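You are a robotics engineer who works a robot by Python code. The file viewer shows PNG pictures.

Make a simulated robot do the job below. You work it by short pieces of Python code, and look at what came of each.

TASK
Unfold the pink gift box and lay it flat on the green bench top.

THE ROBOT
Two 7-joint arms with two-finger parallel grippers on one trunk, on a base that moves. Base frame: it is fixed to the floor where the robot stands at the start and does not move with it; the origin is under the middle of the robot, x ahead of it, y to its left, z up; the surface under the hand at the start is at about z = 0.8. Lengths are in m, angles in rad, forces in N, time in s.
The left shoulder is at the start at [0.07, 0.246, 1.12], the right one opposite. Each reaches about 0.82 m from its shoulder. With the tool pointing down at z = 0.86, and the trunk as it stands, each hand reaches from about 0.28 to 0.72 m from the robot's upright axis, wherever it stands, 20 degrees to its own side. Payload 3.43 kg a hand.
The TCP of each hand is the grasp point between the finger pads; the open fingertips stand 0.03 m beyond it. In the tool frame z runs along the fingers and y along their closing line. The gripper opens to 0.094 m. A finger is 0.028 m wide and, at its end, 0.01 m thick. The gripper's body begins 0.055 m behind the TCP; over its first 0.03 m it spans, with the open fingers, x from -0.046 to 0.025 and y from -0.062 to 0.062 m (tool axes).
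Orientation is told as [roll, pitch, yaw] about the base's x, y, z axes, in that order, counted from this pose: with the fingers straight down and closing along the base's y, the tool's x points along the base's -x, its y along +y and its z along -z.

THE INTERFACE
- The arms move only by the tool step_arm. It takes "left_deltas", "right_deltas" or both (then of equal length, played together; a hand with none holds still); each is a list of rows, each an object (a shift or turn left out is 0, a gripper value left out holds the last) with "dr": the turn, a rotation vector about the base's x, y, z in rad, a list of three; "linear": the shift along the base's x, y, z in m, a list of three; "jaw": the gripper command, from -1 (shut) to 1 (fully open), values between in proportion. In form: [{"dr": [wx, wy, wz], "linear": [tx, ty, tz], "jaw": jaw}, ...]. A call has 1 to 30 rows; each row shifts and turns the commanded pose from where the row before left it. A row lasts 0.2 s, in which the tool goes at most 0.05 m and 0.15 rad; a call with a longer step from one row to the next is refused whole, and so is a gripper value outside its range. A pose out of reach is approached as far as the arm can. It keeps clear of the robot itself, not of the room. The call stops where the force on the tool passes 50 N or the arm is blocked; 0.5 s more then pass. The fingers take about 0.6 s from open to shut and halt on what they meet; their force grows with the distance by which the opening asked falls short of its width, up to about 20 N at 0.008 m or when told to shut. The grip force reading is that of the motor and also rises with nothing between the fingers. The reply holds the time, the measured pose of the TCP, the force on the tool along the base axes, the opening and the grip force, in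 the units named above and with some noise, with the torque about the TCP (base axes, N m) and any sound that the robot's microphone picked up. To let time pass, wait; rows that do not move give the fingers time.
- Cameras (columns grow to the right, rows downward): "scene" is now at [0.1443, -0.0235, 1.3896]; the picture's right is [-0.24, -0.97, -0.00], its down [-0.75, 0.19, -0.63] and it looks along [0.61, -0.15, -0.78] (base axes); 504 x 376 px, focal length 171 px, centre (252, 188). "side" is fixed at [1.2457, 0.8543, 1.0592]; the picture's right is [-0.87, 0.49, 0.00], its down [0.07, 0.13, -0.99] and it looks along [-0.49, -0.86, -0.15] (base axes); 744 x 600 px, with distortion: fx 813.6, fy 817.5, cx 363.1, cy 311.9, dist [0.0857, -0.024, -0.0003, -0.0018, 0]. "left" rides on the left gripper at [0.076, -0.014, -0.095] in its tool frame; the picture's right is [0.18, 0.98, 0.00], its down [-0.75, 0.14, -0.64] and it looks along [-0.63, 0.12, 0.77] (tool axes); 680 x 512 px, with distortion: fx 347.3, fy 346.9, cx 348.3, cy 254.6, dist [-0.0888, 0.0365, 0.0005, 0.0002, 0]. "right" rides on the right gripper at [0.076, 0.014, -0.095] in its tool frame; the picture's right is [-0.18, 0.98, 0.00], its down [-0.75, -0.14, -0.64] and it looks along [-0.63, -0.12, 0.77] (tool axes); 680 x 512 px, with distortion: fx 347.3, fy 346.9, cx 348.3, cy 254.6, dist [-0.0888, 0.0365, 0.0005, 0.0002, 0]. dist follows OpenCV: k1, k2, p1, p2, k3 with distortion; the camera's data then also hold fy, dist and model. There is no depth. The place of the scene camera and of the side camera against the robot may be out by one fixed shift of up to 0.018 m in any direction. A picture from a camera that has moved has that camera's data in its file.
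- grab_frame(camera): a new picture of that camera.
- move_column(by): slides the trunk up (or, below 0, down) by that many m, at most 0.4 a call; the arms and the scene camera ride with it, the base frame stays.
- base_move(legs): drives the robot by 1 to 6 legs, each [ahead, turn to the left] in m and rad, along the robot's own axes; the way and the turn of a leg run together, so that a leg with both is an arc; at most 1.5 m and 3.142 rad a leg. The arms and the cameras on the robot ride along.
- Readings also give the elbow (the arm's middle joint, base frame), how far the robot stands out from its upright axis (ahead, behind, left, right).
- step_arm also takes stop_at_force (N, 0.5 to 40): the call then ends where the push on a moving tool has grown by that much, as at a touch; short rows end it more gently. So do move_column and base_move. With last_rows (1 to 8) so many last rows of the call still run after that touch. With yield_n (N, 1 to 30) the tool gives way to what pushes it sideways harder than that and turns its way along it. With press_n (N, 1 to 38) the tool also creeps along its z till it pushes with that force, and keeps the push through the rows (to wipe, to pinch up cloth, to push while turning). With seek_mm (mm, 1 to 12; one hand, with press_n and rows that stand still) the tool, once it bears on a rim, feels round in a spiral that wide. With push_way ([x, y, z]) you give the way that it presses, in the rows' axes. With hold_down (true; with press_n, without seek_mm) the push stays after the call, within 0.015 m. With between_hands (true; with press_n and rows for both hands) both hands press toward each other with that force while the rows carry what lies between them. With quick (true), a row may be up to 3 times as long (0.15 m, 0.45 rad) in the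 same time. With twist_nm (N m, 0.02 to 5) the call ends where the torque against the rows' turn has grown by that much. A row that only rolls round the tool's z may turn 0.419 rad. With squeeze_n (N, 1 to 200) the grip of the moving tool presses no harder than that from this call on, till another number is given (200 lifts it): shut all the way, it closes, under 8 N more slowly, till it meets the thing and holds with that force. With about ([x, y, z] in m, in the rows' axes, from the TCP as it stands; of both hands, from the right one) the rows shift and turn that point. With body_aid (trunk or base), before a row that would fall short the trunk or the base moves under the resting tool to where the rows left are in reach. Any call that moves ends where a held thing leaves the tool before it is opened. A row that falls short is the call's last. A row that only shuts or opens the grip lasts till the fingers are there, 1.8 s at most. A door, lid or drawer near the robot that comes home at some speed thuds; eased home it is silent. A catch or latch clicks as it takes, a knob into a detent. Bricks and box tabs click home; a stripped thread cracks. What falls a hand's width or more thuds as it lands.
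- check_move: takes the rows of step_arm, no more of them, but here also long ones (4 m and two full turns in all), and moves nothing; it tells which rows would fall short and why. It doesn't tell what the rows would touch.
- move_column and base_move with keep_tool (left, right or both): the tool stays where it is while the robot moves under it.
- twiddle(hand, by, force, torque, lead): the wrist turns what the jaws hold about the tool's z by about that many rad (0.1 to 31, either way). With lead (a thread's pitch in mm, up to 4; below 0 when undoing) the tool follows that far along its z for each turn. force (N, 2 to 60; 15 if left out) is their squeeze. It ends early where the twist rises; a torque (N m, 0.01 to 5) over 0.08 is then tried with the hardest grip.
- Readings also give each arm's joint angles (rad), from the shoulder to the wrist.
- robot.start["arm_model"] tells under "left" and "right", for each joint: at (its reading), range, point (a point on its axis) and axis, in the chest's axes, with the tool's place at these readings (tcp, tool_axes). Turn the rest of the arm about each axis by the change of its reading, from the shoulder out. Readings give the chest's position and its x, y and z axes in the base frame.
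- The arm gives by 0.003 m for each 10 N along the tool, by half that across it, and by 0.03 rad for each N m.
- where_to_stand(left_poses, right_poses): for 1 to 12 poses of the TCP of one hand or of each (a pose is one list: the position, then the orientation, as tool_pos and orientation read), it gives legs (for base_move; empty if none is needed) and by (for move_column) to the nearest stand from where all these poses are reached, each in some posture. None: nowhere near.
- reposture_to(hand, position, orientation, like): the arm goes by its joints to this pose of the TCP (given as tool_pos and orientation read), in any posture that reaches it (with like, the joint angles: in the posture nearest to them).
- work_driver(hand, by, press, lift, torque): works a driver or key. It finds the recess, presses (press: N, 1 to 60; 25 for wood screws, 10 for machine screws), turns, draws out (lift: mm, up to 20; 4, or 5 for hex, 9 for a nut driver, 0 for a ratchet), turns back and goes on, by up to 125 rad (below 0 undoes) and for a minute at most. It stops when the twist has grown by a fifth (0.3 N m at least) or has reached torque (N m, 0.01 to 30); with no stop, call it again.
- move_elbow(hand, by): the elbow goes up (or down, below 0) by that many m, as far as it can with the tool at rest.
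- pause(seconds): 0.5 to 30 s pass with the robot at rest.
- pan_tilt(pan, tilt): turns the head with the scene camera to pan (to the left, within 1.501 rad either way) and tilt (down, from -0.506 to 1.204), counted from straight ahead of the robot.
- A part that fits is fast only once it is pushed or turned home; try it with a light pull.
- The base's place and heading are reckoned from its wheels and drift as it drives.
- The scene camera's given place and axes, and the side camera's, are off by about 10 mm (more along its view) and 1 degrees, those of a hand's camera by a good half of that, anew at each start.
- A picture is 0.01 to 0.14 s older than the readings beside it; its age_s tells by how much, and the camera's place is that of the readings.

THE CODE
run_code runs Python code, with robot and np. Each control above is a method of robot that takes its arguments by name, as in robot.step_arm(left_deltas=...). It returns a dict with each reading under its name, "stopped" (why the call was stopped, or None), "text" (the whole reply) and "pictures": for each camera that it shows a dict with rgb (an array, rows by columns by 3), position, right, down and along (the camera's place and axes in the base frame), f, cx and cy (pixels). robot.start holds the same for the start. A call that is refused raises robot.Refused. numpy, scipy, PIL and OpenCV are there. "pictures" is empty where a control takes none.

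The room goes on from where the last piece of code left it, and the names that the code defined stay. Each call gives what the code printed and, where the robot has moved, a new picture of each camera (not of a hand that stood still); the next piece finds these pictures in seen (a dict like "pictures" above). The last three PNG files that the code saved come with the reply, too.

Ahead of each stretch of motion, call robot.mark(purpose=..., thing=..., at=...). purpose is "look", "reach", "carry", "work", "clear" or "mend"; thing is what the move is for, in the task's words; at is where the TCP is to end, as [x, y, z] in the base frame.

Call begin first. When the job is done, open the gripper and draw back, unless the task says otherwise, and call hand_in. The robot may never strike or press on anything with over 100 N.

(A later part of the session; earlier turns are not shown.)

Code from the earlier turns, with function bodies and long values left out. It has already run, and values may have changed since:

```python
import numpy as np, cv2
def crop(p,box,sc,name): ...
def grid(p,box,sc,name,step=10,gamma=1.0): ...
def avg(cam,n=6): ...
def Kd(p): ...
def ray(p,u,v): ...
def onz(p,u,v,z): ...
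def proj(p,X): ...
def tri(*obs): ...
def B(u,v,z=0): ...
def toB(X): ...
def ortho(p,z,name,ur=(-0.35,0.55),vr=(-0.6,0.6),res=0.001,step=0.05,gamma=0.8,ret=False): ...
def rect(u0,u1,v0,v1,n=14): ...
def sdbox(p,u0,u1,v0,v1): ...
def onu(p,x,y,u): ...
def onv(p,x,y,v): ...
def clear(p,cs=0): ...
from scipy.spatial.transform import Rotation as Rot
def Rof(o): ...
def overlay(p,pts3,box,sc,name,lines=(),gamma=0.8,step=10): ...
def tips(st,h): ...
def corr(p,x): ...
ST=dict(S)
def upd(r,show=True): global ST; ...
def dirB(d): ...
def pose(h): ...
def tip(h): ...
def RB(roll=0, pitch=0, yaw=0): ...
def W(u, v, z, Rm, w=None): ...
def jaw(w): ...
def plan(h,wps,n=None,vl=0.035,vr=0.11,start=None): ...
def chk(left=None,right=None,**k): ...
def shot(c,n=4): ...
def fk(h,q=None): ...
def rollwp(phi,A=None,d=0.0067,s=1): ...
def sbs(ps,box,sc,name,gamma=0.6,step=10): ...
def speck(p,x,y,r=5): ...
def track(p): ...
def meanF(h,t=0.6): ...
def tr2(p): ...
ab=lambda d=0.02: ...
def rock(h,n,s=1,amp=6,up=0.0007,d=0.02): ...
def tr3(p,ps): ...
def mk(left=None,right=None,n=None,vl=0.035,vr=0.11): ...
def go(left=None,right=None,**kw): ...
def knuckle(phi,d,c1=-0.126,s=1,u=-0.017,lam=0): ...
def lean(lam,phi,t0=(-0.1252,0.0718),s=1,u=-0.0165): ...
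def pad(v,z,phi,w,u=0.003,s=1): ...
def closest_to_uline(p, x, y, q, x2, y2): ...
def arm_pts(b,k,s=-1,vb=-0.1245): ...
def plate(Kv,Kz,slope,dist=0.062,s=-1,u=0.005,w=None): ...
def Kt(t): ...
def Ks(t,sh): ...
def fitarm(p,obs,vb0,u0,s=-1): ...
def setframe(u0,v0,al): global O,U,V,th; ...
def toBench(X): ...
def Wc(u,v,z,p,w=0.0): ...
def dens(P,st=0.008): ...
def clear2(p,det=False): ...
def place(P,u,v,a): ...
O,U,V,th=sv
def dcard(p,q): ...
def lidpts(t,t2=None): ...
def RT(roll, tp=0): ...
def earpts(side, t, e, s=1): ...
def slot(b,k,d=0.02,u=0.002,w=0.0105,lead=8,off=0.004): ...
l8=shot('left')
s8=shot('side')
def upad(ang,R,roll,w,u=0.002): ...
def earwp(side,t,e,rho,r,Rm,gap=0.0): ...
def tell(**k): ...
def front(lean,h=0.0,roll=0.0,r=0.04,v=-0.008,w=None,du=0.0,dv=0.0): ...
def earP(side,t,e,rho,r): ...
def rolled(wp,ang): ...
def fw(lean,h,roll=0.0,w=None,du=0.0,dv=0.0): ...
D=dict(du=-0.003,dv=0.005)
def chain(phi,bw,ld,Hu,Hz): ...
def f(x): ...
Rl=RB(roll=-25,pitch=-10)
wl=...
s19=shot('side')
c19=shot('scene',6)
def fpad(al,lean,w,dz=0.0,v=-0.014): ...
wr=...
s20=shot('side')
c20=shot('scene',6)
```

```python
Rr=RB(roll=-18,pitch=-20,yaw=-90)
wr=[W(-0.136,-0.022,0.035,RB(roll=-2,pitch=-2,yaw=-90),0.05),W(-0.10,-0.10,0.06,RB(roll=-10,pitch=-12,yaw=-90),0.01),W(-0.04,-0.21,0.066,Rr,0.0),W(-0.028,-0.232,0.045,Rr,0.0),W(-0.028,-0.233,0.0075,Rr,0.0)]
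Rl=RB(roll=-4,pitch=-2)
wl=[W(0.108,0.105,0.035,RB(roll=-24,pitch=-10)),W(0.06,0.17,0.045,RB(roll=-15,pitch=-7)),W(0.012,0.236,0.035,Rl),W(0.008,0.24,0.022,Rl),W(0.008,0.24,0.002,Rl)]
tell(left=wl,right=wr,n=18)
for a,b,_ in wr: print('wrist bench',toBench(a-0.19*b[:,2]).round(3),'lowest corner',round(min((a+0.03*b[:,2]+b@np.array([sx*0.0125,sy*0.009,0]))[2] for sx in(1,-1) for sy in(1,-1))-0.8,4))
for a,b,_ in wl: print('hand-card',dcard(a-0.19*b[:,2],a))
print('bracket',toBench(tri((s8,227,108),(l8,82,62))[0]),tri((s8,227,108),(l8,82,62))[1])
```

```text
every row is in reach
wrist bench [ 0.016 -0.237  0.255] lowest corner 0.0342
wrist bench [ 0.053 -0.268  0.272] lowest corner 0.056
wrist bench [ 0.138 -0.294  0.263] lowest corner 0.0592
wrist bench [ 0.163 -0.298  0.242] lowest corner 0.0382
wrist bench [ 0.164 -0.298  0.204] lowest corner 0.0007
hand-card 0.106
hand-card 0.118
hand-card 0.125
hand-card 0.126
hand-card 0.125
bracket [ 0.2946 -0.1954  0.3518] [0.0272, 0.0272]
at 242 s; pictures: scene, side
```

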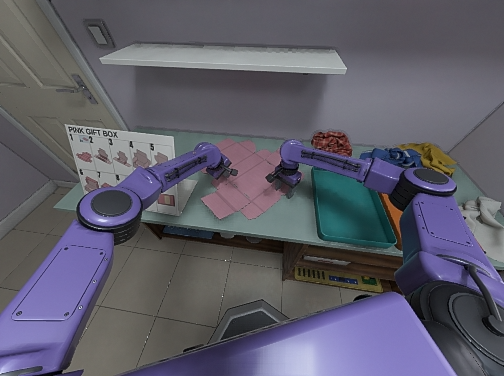

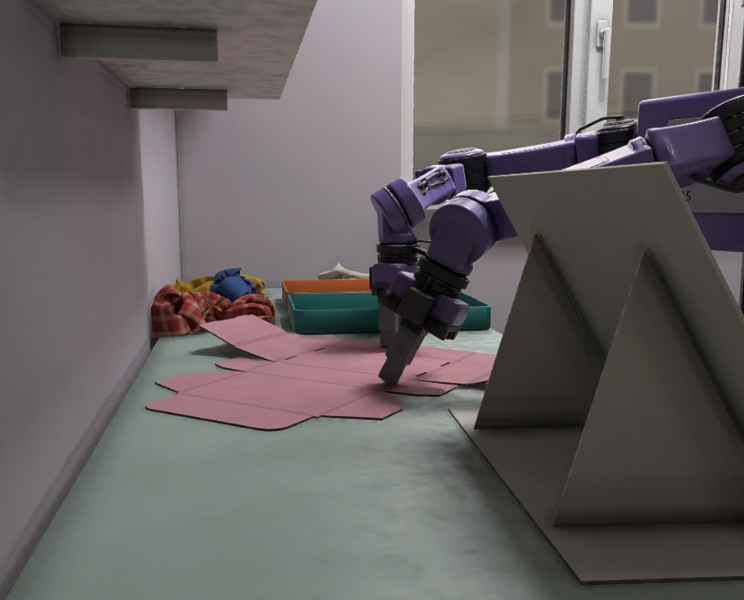

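```python
robot.mark(purpose="reach",thing="left and right sides of the pink gift box",at=list(map(float,wr[2][0])))
r=go(left=wl[:3],right=wr[:3],n=12)
s21=shot('side'); l21=shot('left'); c21=shot('scene',6); p21=shot('right')
grid(s21,(100,250,560,460),2.8,'a.png',20,0.6)
grid(c21,(170,100,340,240),7,'b.png',10,0.8)
```

```text
t 245.3 stopped: None
  left tip [0.0097 0.236  0.0368] ori [-3.7 -1.8 31.7] F(uvz) [-0.2  0.2  1.3] T [ 0.   -0.01  0.01] w 0.0001 g 15.7
  right tip [-0.041  -0.2095  0.0652] ori [ 20.1 -17.9 -58.3] F(uvz) [ 0.2 -0.3  0.3] T [ 0.01  0.   -0.01] w 0.0 g 15.8
  | left joints allow a turn about the tool's z of: [5.236, -1.745]
  | right joints allow a turn about the tool's z of: [1.222, -4.538]
  | stops so far: 1, the hardest at 65 N
at 245 s; pictures: scene, right, left, side, a.png, b.png
```

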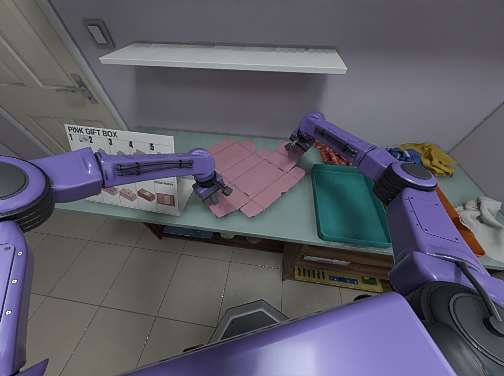

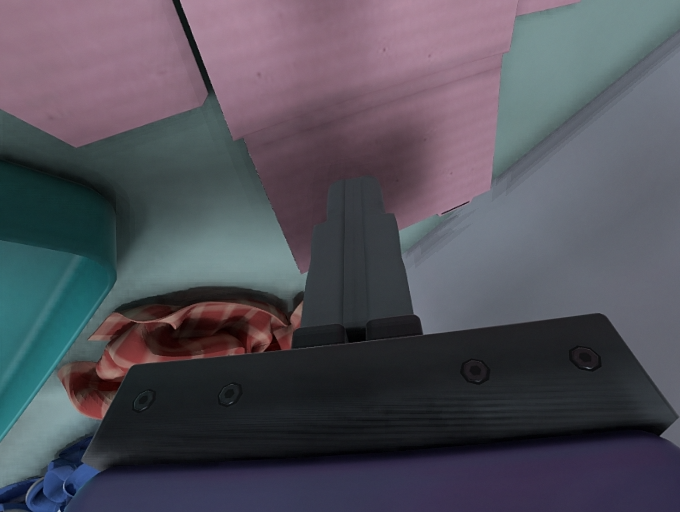

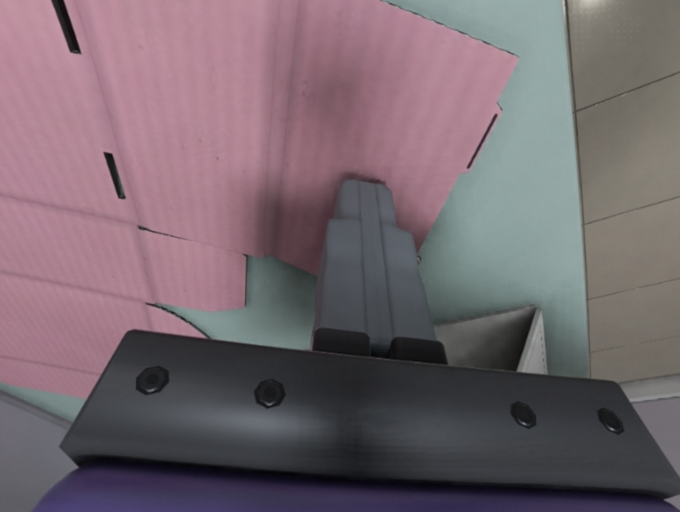

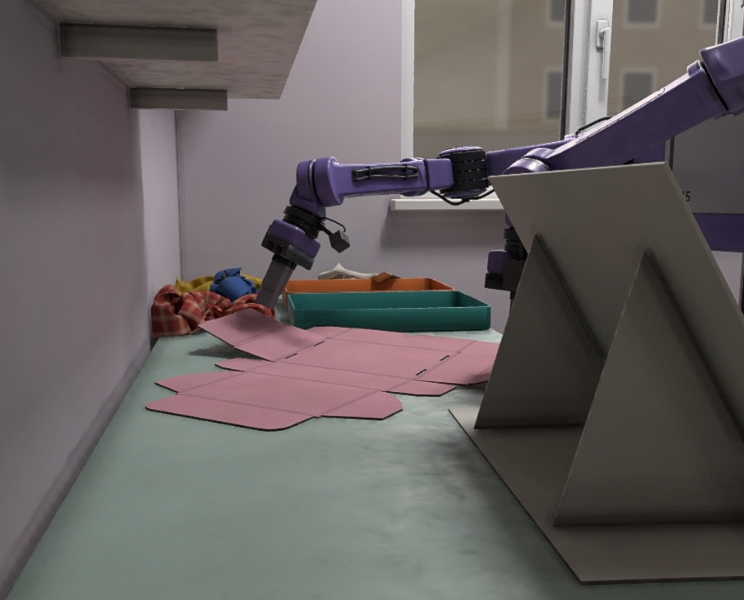

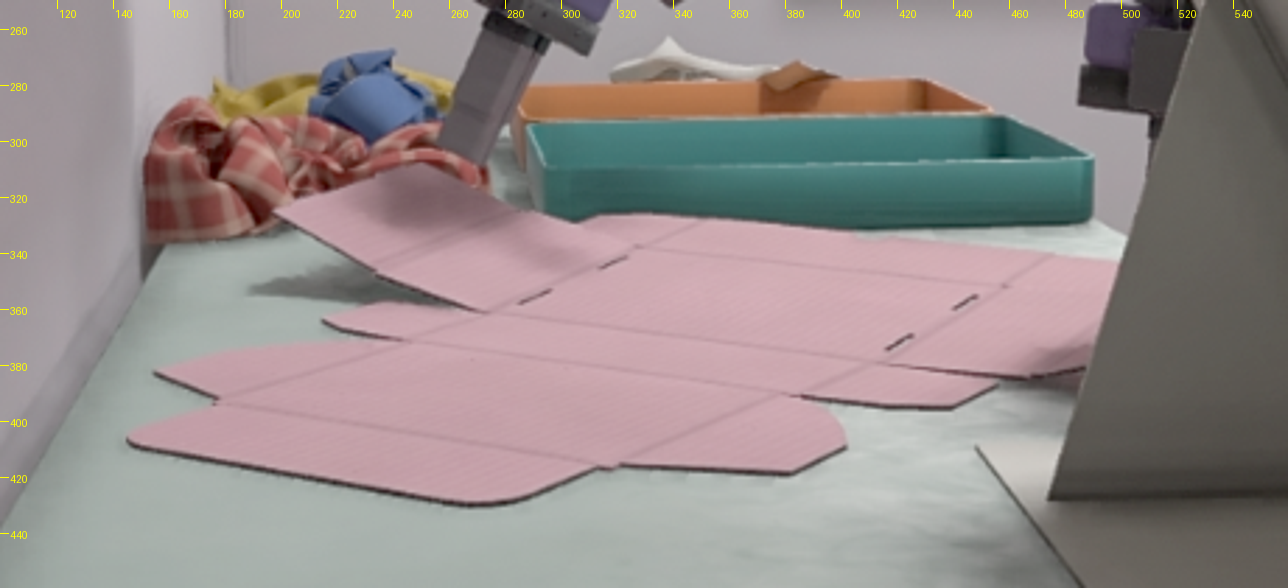

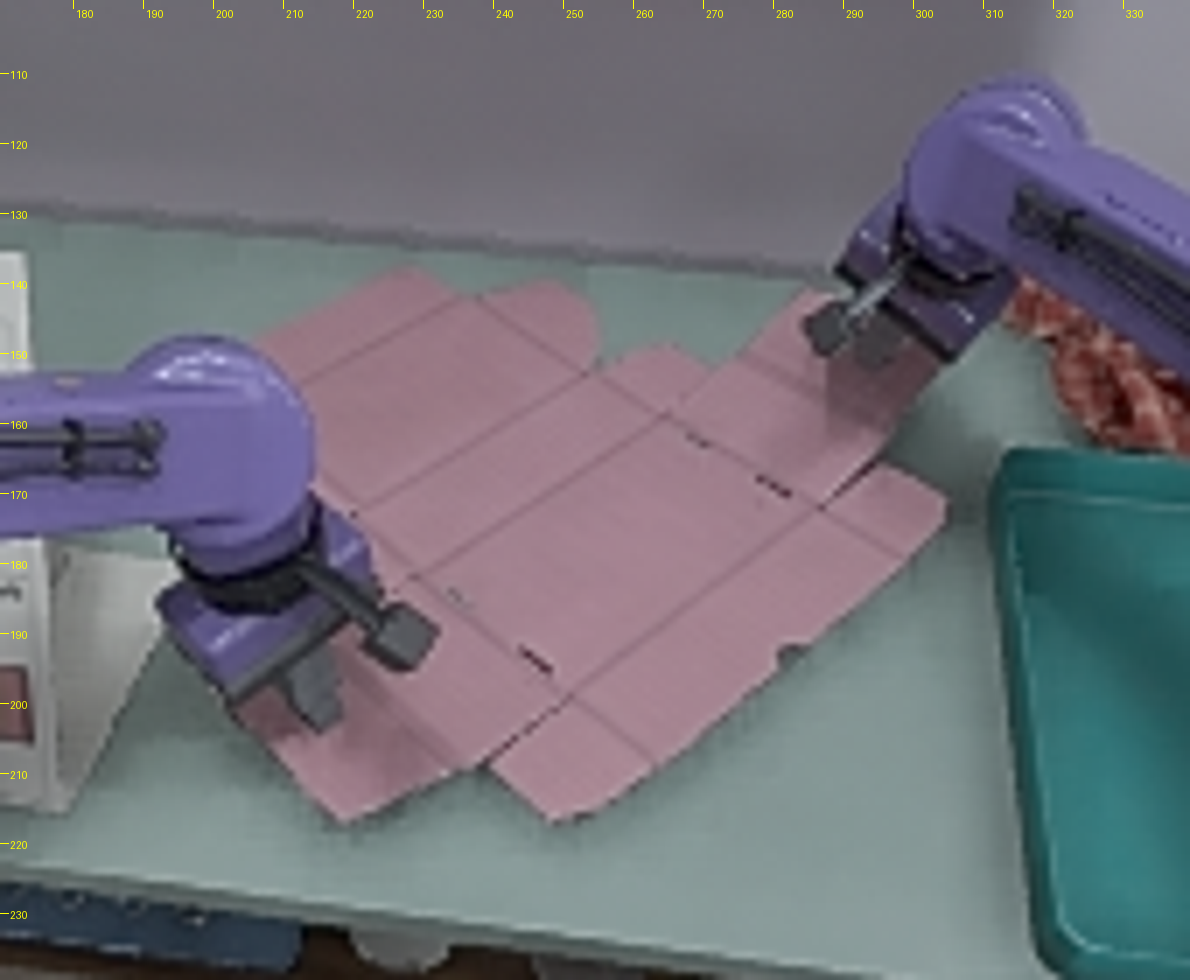

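```python
robot.mark(purpose="work",thing="left and right sides of the pink gift box (press them flat)",at=list(map(float,wr[-1][0])))
r=go(left=wl[3:],right=wr[3:],n=8)
s22=shot('side'); l22=shot('left'); p22=shot('right')
grid(s22,(100,250,560,460),2.8,'a.png',20,0.6)
```

```text
t 247.4 stopped: None
  left tip [0.0048 0.2405 0.0043] ori [-3.7 -1.8 31.7] F(uvz) [ 0.2 -0.2 -0.4] T [-0.03  0.02  0.  ] w 0.0001 g 15.1
  right tip [-0.0286 -0.2332  0.0092] ori [ 20.3 -18.2 -58.4] F(uvz) [ 0.1 -1.4  2.9] T [-0.07 -0.03 -0.01] w 0.0 g 15.6
  | left joints allow a turn about the tool's z of: [5.061, -1.745]
  | right joints allow a turn about the tool's z of: [1.571, -4.363]
  | stops so far: 1, the hardest at 65 N
at 247 s; pictures: scene, right, left, side, a.png
```

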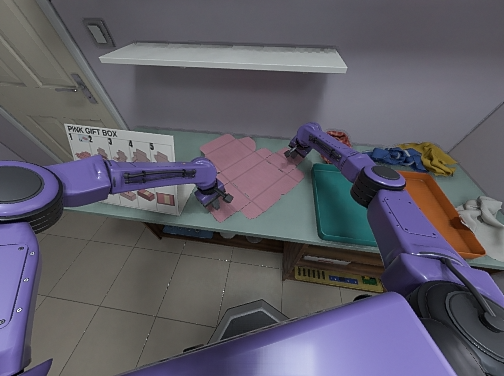

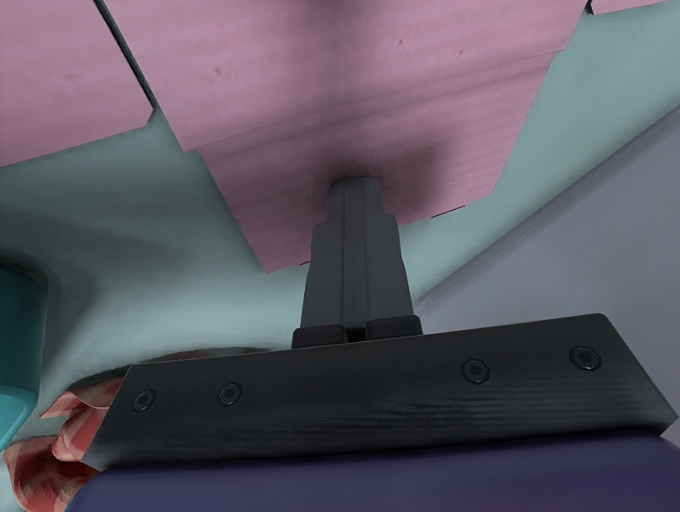

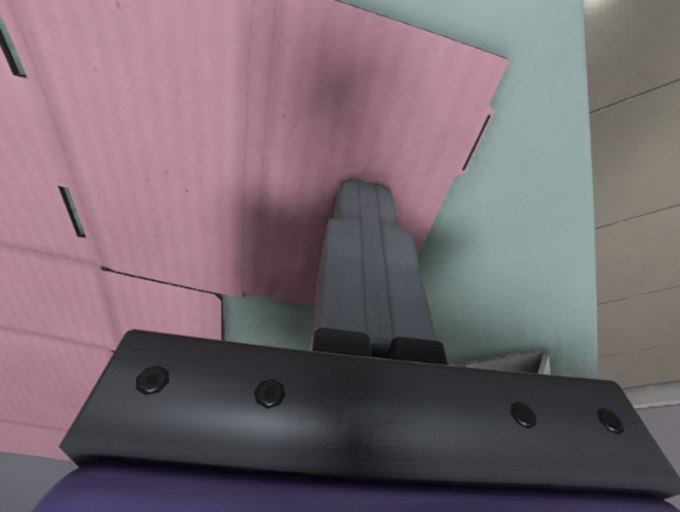

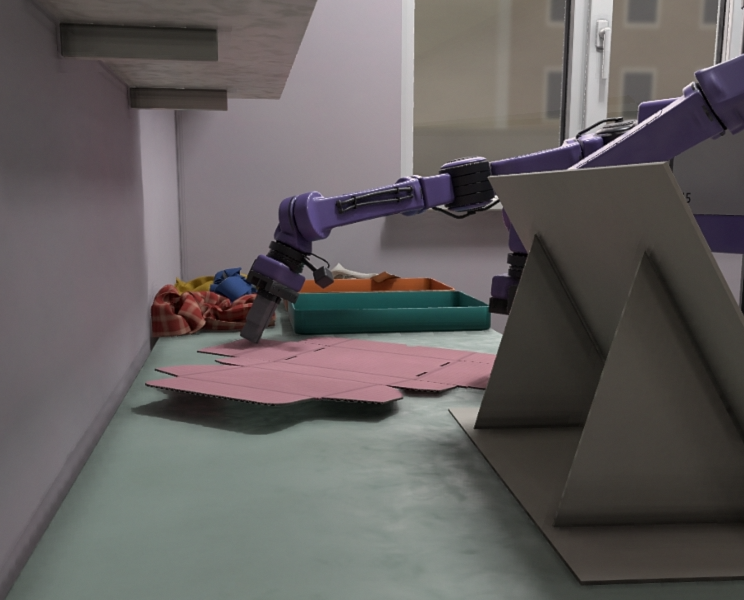

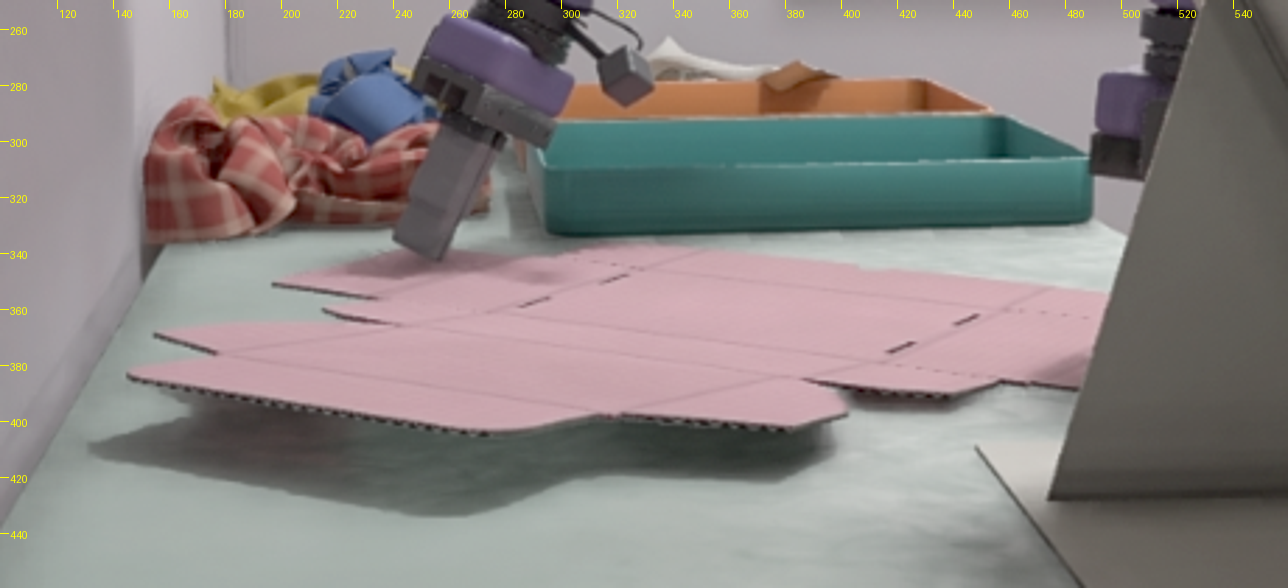

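```python
wl=[W(0.006,0.241,0.04,RB(roll=-4,pitch=-2),0.01),W(-0.02,0.25,0.11,RB(roll=-5,pitch=-4),0.07)]
wr=[W(-0.034,-0.225,0.05,Rr,0.01),W(-0.085,-0.165,0.10,RB(roll=-15,pitch=-18,yaw=-90),0.07)]
tell(left=wl,right=wr,n=9)
robot.mark(purpose="clear",thing="pink gift box",at=list(map(float,wr[-1][0])))
r=go(left=wl,right=wr,n=9)
s23=shot('side',6); l23=shot('left'); p23=shot('right'); c23=shot('scene',6)
grid(s23,(100,250,560,460),2.8,'a.png',20,0.6)
grid(c23,(170,100,340,240),7,'b.png',10,0.8)
```

```text
every row is in reach
t 249.7 stopped: None
  left tip [-0.022   0.2511  0.11  ] ori [-4.8 -3.6 32. ] F(uvz) [0.1 0.2 0.3] T [0.01 0.   0.  ] w 0.0705 g 0.2
  right tip [-0.0861 -0.1631  0.0992] ori [ 18.2 -15.2 -58.3] F(uvz) [ 0.   0.6 -1. ] T [-0.02  0.01  0.  ] w 0.0706 g 0.1
  | left joints allow a turn about the tool's z of: [5.585, -1.745]
  | right joints allow a turn about the tool's z of: [1.047, -4.887]
  | stops so far: 1, the hardest at 65 N
at 250 s; pictures: scene, right, left, side, a.png, b.png
```

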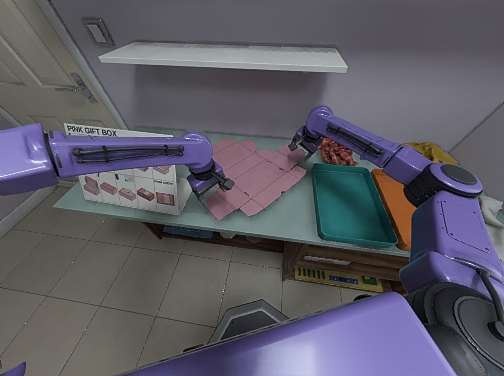

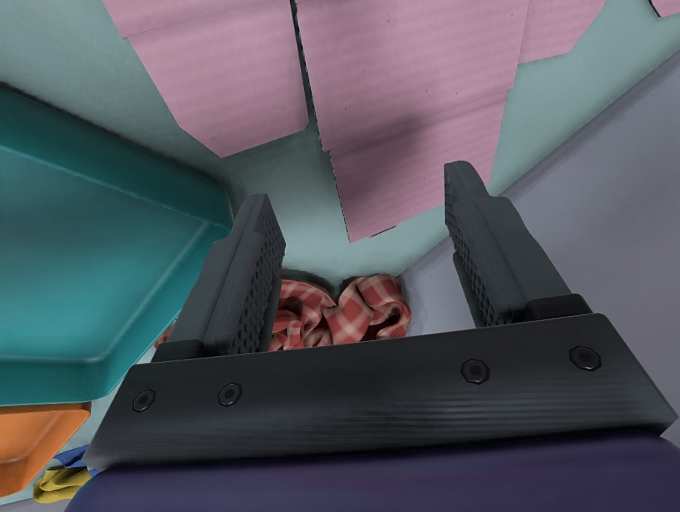

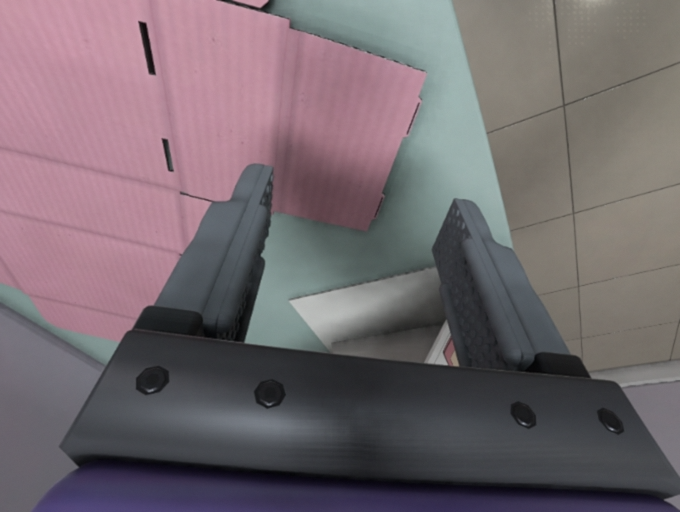

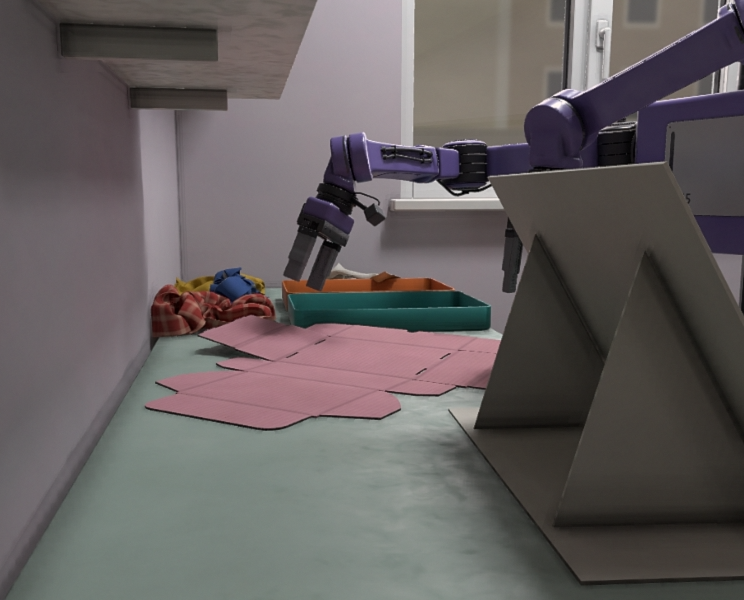

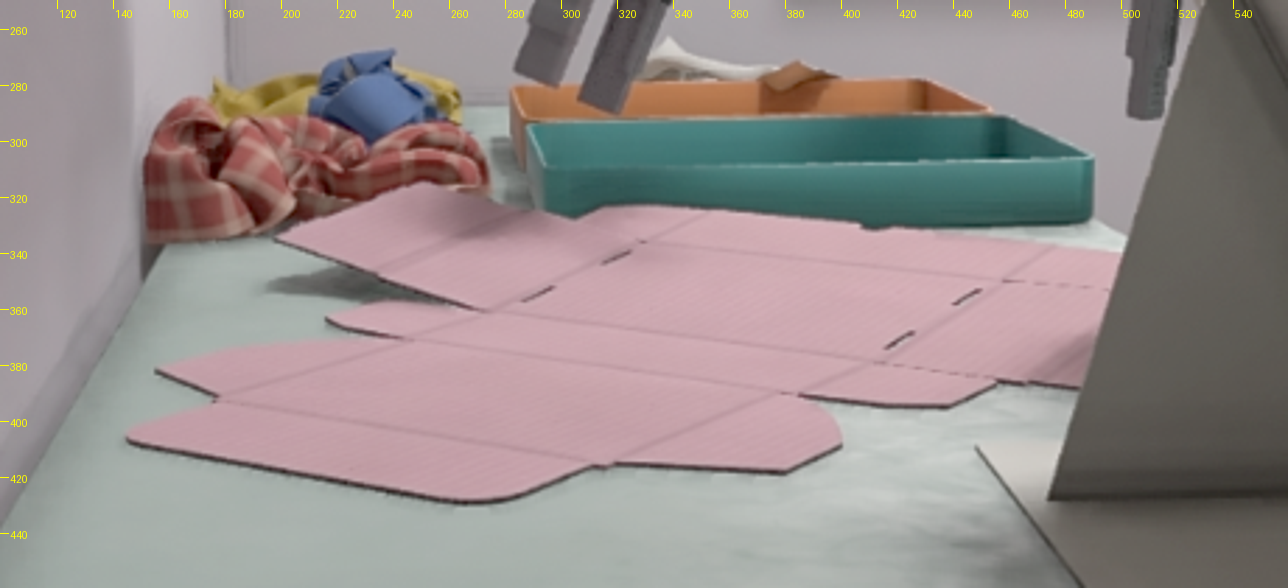

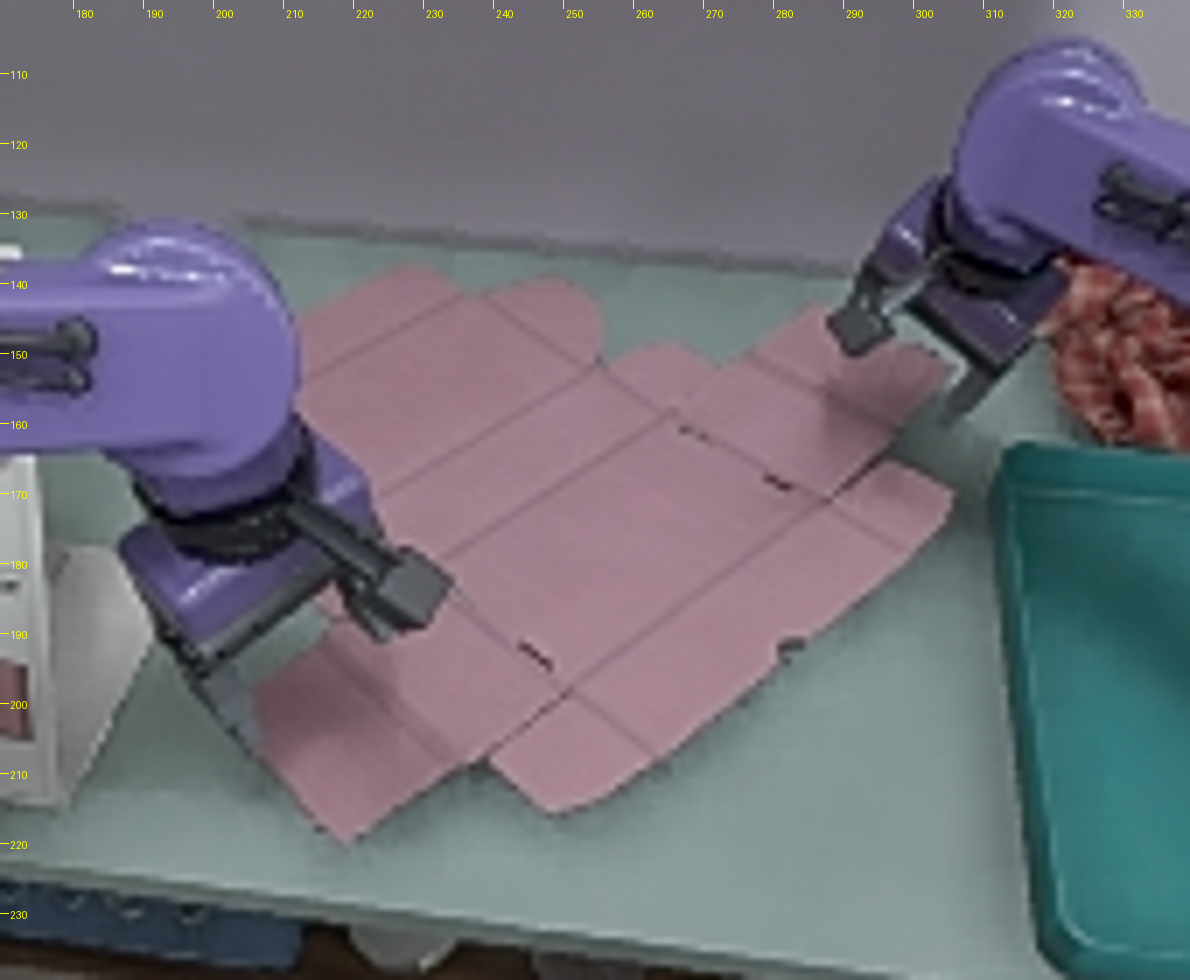

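```python
grid(s23,(180,300,340,380),8,'a.png',10,0.6)
grid(s22,(180,300,340,380),8,'b.png',10,0.6)
grid(s23,(380,310,520,410),8,'c.png',10,0.6)
```

```text
at 250 s; pictures: a.png, b.png, c.png
```

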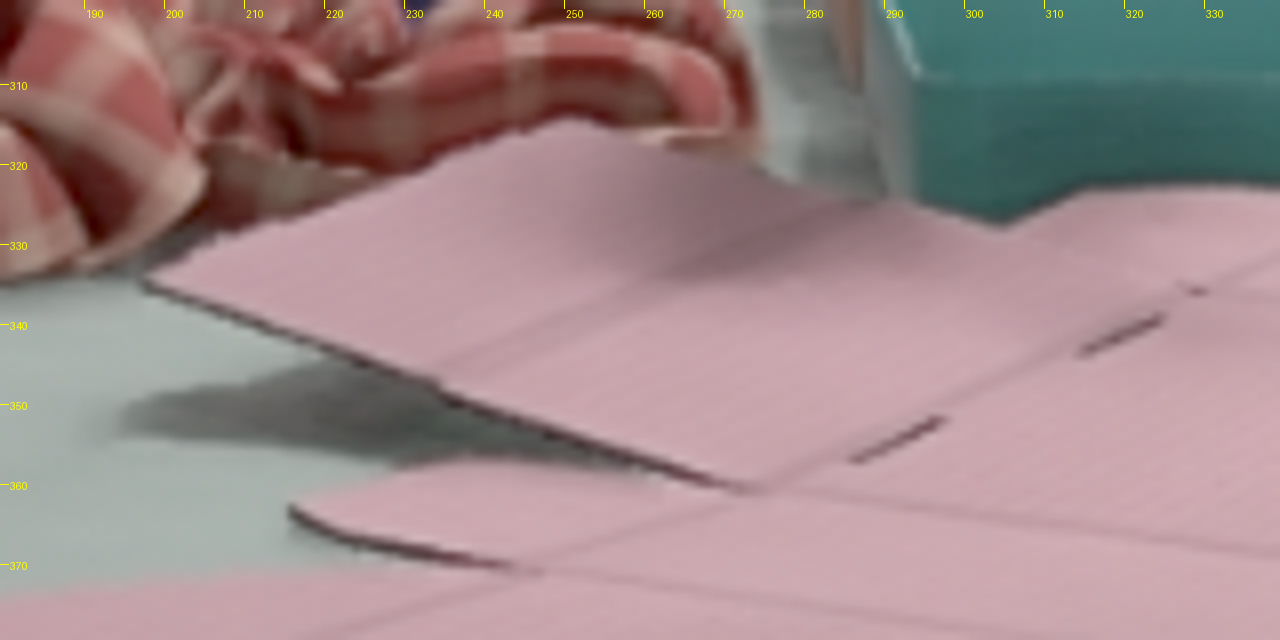

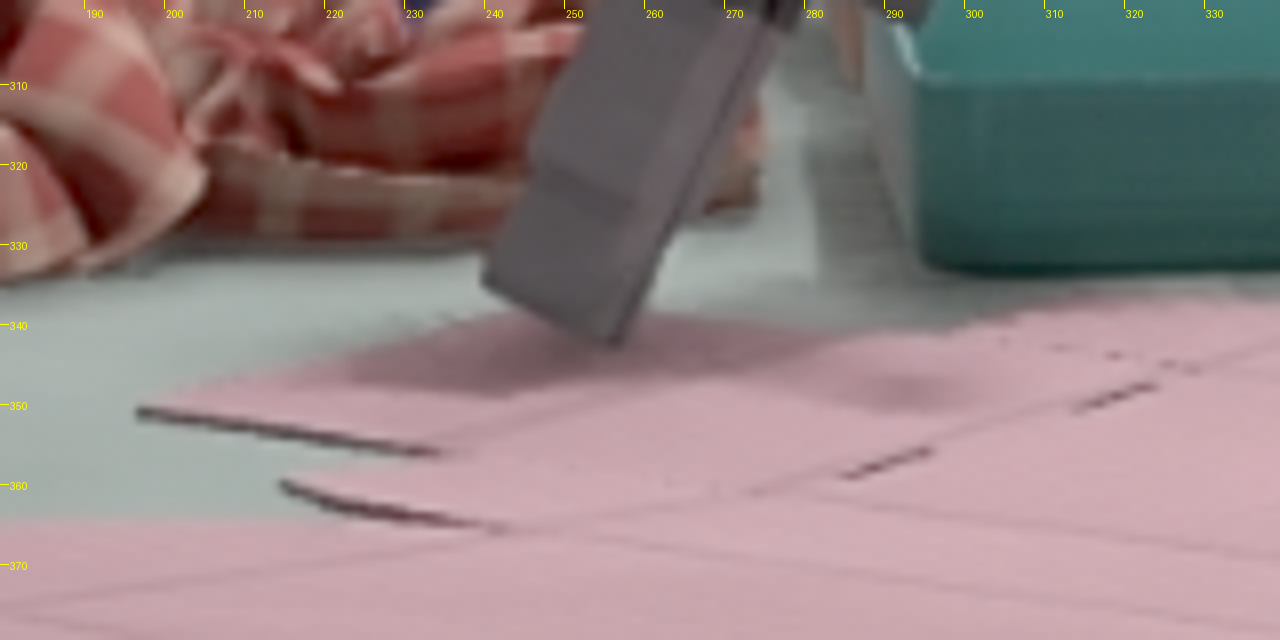

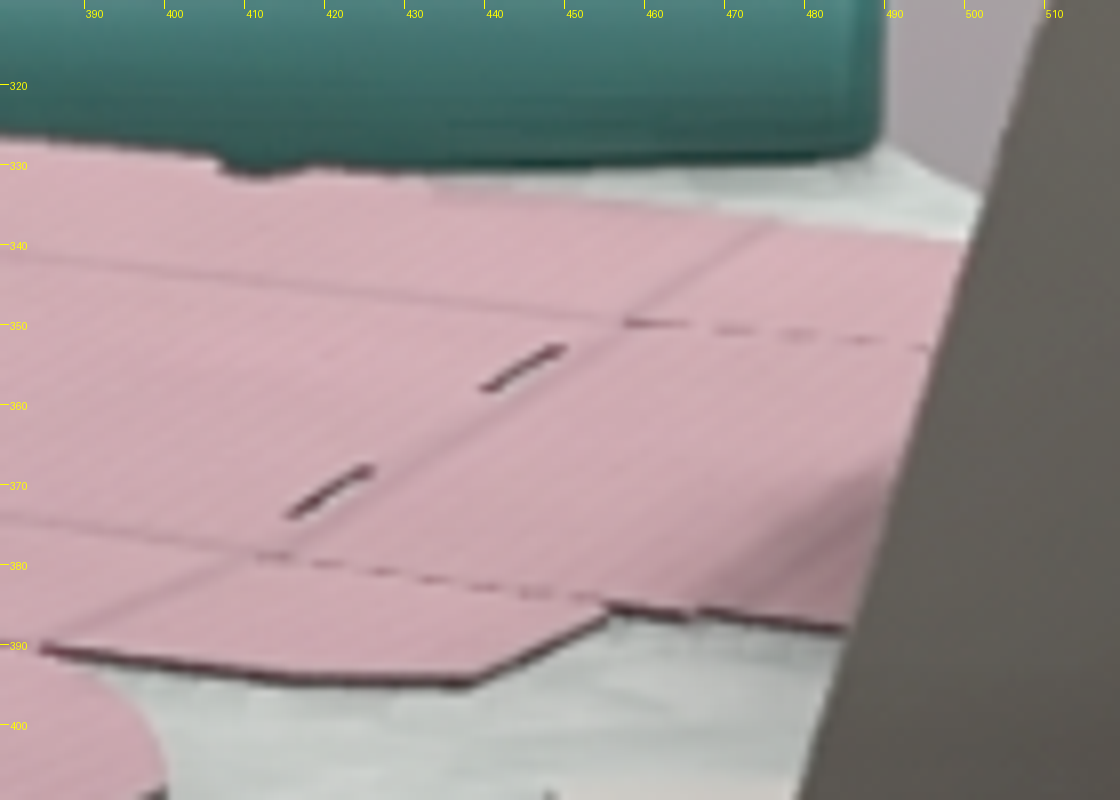

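```python
def rise(u,v,dy):
    a=proj(s23,np.array([B(u,v,0),B(u,v,0.01)])); return round(dy/(a[0,1]-a[1,1])*0.01,4)
for nm,u,v,dy in (('right c1 back',0.069,-0.19,356-348.5),('right tip back',0.062,-0.27,351-335),('right tip front',-0.069,-0.27,337.5-314),('floor front right',-0.075,-0.116,345.8-335.8),('front wall right',-0.15,-0.114,338.5-323.5),('floor front left',-0.075,0.116,360-349.8),('front wall left',-0.15,0.114,351.5-336.7)):
    print(nm,rise(u,v,dy))
print('slots',[toB(onz(l23,x,y,z)).round(4).tolist() for x,y,z in ((141,22,0.814),(153,74,0.811),(165,139,0.807),(171,171,0.804),(181,192,0.802))])
print('t',ST['time'],ST['left_joint angles'],ST['right_joint angles'])
```

```text
right c1 back 0.0115
right tip back 0.0254
right tip front 0.0407
floor front right 0.0165
front wall right 0.0259
floor front left 0.0155
front wall left 0.0236
slots [[-0.0508, 0.1126, 0.014], [-0.0219, 0.1125, 0.011], [0.0242, 0.1108, 0.007], [0.0529, 0.1094, 0.004], [0.0729, 0.1138, 0.002]]
t 249.7 [2.136, 0.279, 0.953, 1.667, -0.749, -1.251, 2.023] [1.468, 0.927, 1.676, 1.368, -1.44, -1.466, 1.876]
at 250 s; pictures: none, as the robot has not moved
```

```python
def RC(lean,psi,yaw): return Rot.from_rotvec(V*np.radians(-lean)).as_matrix()@RB(roll=-psi,yaw=yaw)
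def brief(**k):
    r=robot.check_move(**mk(**k)); t=r['text'] if isinstance(r,dict) else r; return t[:170]
for yaw in (-90,90):
  for psi in (15,25,35):
    for v in (0.02,0.06):
        seq=[W(-0.13,0.16,0.10,RC(30,psi*0.7,yaw*0.55),0.05),W(-0.175,v+0.015,0.05,RC(55,psi,yaw),0.04),W(-0.143,v,0.031,RC(58,psi,yaw),0.04),W(-0.11,v,0.07,RC(70,psi,yaw),0.02),W(-0.085,v,0.09,RC(84,psi,yaw),0.007)]
        print(yaw,psi,v,brief(left=seq,n=30))
Rh=RB(roll=-16,pitch=-22,yaw=-90)
print(brief(right=[W(0.05,-0.10,0.05,Rh,0.0),W(0.10,-0.09,0.008,Rh,0.0)],n=12))
```

```text
-90 15 0.02 left hand would fall short: row 19, 20, 21, 22, 23 (row 19: the arm would meet the robot's body; short by 0.015 m and 0.087 rad; no clear posture reaches the last pose fr
-90 15 0.06 left hand would fall short: row 20, 21, 22 (row 20: the arm would meet the robot's body; short by 0.005 m and 0.035 rad; the last pose is in reach with the trunk moved by
-90 25 0.02 left hand would fall short: row 21, 22 (row 21: the arm would meet the robot's body; short by 0.015 m and 0.105 rad; the last pose is in reach with the trunk moved by -0.
-90 25 0.06 every row is in reach
-90 35 0.02 every row is in reach
-90 35 0.06 every row is in reach
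90 15 0.02 left hand would fall short: row 11, 12, 13, 14, 15, 16, 17, 18, 19, 20, 21, 22, 23, 24, 25, 26, 27, 28, 29, 30 (row 11: the arm would meet the robot's body; short by 0.01
90 15 0.06 left hand would fall short: row 11, 12, 13, 14, 15, 16, 17, 18, 19, 20, 21, 22, 23, 24, 25, 26, 27, 28, 29, 30 (row 11: the arm would meet the robot's body; short by 0.01
90 25 0.02 left hand would fall short: row 11, 12, 13, 14, 15, 16, 17, 18, 19, 20, 21, 22, 23, 24, 25, 26, 27, 28, 29, 30 (row 11: the arm would meet the robot's body; short by 0.01
90 25 0.06 left hand would fall short: row 11, 12, 13, 14, 15, 16, 17, 18, 19, 20, 21, 22, 23, 24, 25, 26, 27, 28, 29, 30 (row 11: the arm would meet the robot's body; short by 0.01
90 35 0.02 left hand would fall short: row 11, 12, 13, 14, 15, 16, 17, 18, 19, 20, 21, 22, 23, 24, 25, 26, 27, 28, 29, 30 (row 11: the arm would meet the robot's body; short by 0.00
90 35 0.06 left hand would fall short: row 11, 12, 13, 14, 15, 16, 17, 18, 19, 20, 21, 22, 23, 24, 25, 26, 27, 28, 29, 30 (row 11: the arm would meet the robot's body; short by 0.00
right hand would fall short: row 12 (row 12: the arm is stretched; short by 0.006 m and 0.0 rad; the last pose is in reach with the trunk moved by -0.05 m; with body_aid
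at 250 s; pictures: scene, side
```

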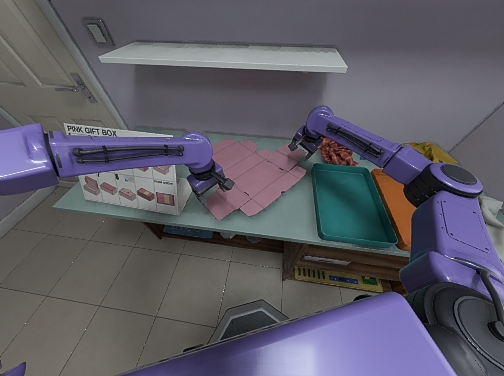

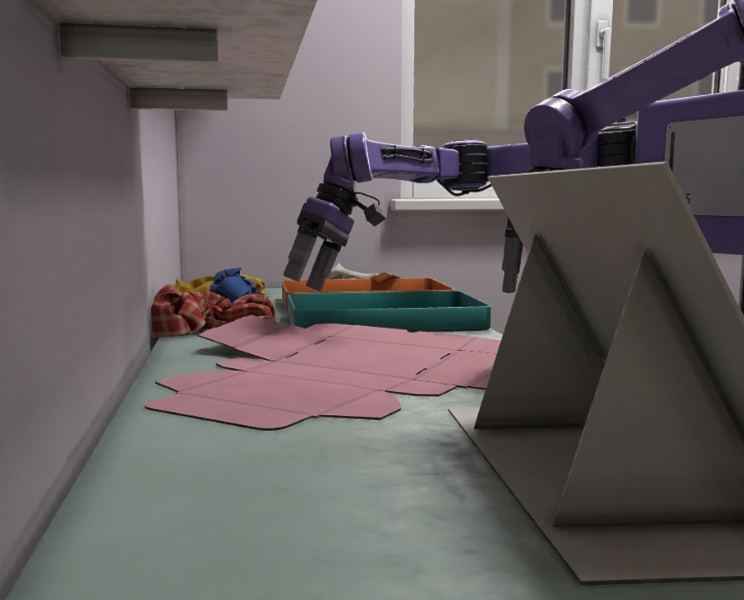

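```python
PS=30; LV=0.045
def lowpad(u,z,sig,w,v=LV):
    s=np.radians(sig); return W(u+np.sin(s)*w/2,v,z+np.cos(s)*w/2,RC(90-sig,PS,-90),w)
def clampw(u,z,sig,v=LV,w=None): return W(u,v,z,RC(90-sig,PS,-90),w)
def lowest(wp):
    a,b,w=wp; w=w or 0.007
    f=min((a+b@np.array([sx*0.014,sy*(w/2+0.01),0.03]))[2] for sx in(1,-1) for sy in(1,-1))
    g=min((a+b@np.array([x,sy*0.062,z]))[2] for x in(-0.025,0.025) for sy in(1,-1) for z in(-0.055,-0.1))
    return round(f-0.8,4),round(g-0.8,4)
wl=[W(-0.11,0.17,0.11,RC(26,18,-48),0.05),lowpad(-0.18,0.045,38,0.04,v=0.07),lowpad(-0.166,0.0195,34,0.04,v=0.056)]
w2=[lowpad(-0.138,0.0168,34,0.04,v=0.049),lowpad(-0.129,0.042,28,0.03,v=0.048),lowpad(-0.111,0.058,21,0.02),clampw(-0.110,0.0615,21,w=0.012)]
w3=[clampw(-0.108,0.09,8),clampw(-0.106,0.108,-3)]
Rq=RB(pitch=-30,yaw=-90)
wr=[W(-0.06,-0.21,0.125,RB(roll=-5,pitch=-27,yaw=-90),0.02),W(-0.035,-0.22,0.132,Rq,0.0)]
print([lowest(w) for w in wl+w2+w3])
print(brief(left=wl,right=wr,n=22)); print(brief(left=wl+w2+w3,n=30)); print(brief(right=wr+[W(-0.045,-0.214,0.04,Rq)],n=14))
for a,b,_ in wr: print('right wrist bench',toBench(a-0.19*b[:,2]).round(3))
for a,b,_ in wl+w2+w3: print('left wrist bench',toBench(a-0.19*b[:,2]).round(3),'cam',toB(a+b@np.array([0.085,-0.014,-0.095])).round(3))
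```

```text
[(np.float64(0.0981), np.float64(0.1615)), (np.float64(0.0328), np.float64(0.0495)), (np.float64(0.0073), np.float64(0.0189)), (np.float64(0.0046), np.float64(0.0162)), (np.float64(0.0299), np.float64(0.0292)), (np.float64(0.0462), np.float64(0.0314)), (np.float64(0.0441), np.float64(0.0255)), (np.float64(0.0757), np.float64(0.0371)), (np.float64(0.0942), np.float64(0.0395))]
every row is in reach
every row is in reach
every row is in reach
right wrist bench [ 0.149 -0.358  0.32 ]
right wrist bench [ 0.179 -0.362  0.323]
left wrist bench [-0.221 -0.132  0.298] cam [-0.215  0.26   0.172]
left wrist bench [-0.244 -0.26   0.178] cam [-0.228  0.206  0.09 ]
left wrist bench [-0.23  -0.264  0.143] cam [-0.217  0.192  0.061]
left wrist bench [-0.208 -0.246  0.14 ] cam [-0.189  0.185  0.059]
left wrist bench [-0.21  -0.251  0.145] cam [-0.187  0.184  0.074]
left wrist bench [-0.205 -0.249  0.136] cam [-0.174  0.181  0.078]
left wrist bench [-0.206 -0.251  0.13 ] cam [-0.176  0.181  0.072]
left wrist bench [-0.212 -0.258  0.117] cam [-0.175  0.181  0.085]
left wrist bench [-0.211 -0.257  0.098] cam [-0.171  0.181  0.091]
at 250 s; pictures: scene, side
```

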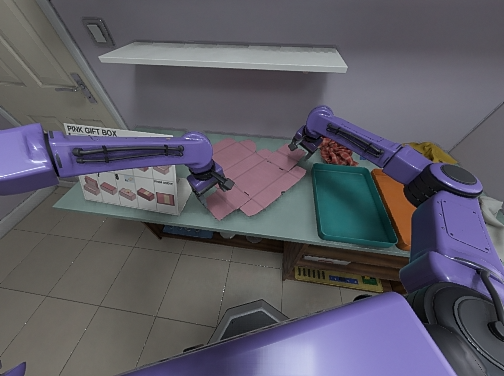

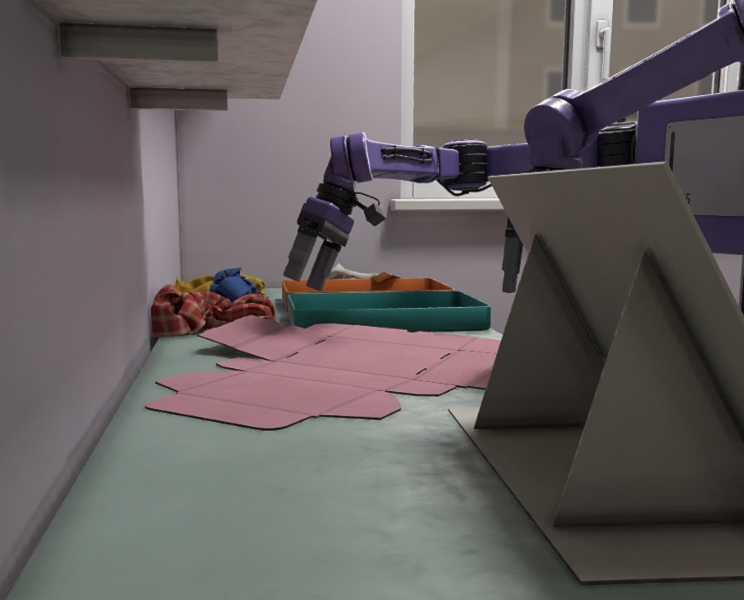

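```python
Rq=RB(pitch=-34,yaw=-90)
wr=[W(-0.06,-0.205,0.118,RB(roll=-5,pitch=-29,yaw=-90),0.02),W(-0.033,-0.22,0.124,Rq,0.0)]
robot.mark(purpose="reach",thing="front wall of the pink gift box (to hold it while the right side is bent flat)",at=list(map(float,wl[-1][0])))
r=go(left=wl,right=wr,n=22)
s24=shot('side'); l24=shot('left'); c24=shot('scene',6)
grid(l24,(140,0,580,380),2.6,'a.png',20,0.6)
grid(c24,(170,100,340,260),6.5,'b.png',10,0.8)
```

```text
t 254.9 stopped: None
  left tip [-0.1572  0.0574  0.0368] ori [ 59.8 -16.  -83.8] F(uvz) [0.3 0.1 0.3] T [ 0.01  0.01 -0.01] w 0.0404 g 0.0
  right tip [-0.034  -0.2194  0.1237] ori [ 33.9  -0.1 -58.3] F(uvz) [-0.4 -0.   0.9] T [ 0.02  0.01 -0.02] w 0.0 g 14.7
  | left joints allow a turn about the tool's z of: [4.189, -2.094]
  | right joints allow a turn about the tool's z of: [1.745, -4.363]
  | stops so far: 1, the hardest at 65 N
at 255 s; pictures: scene, right, left, side, a.png, b.png
```

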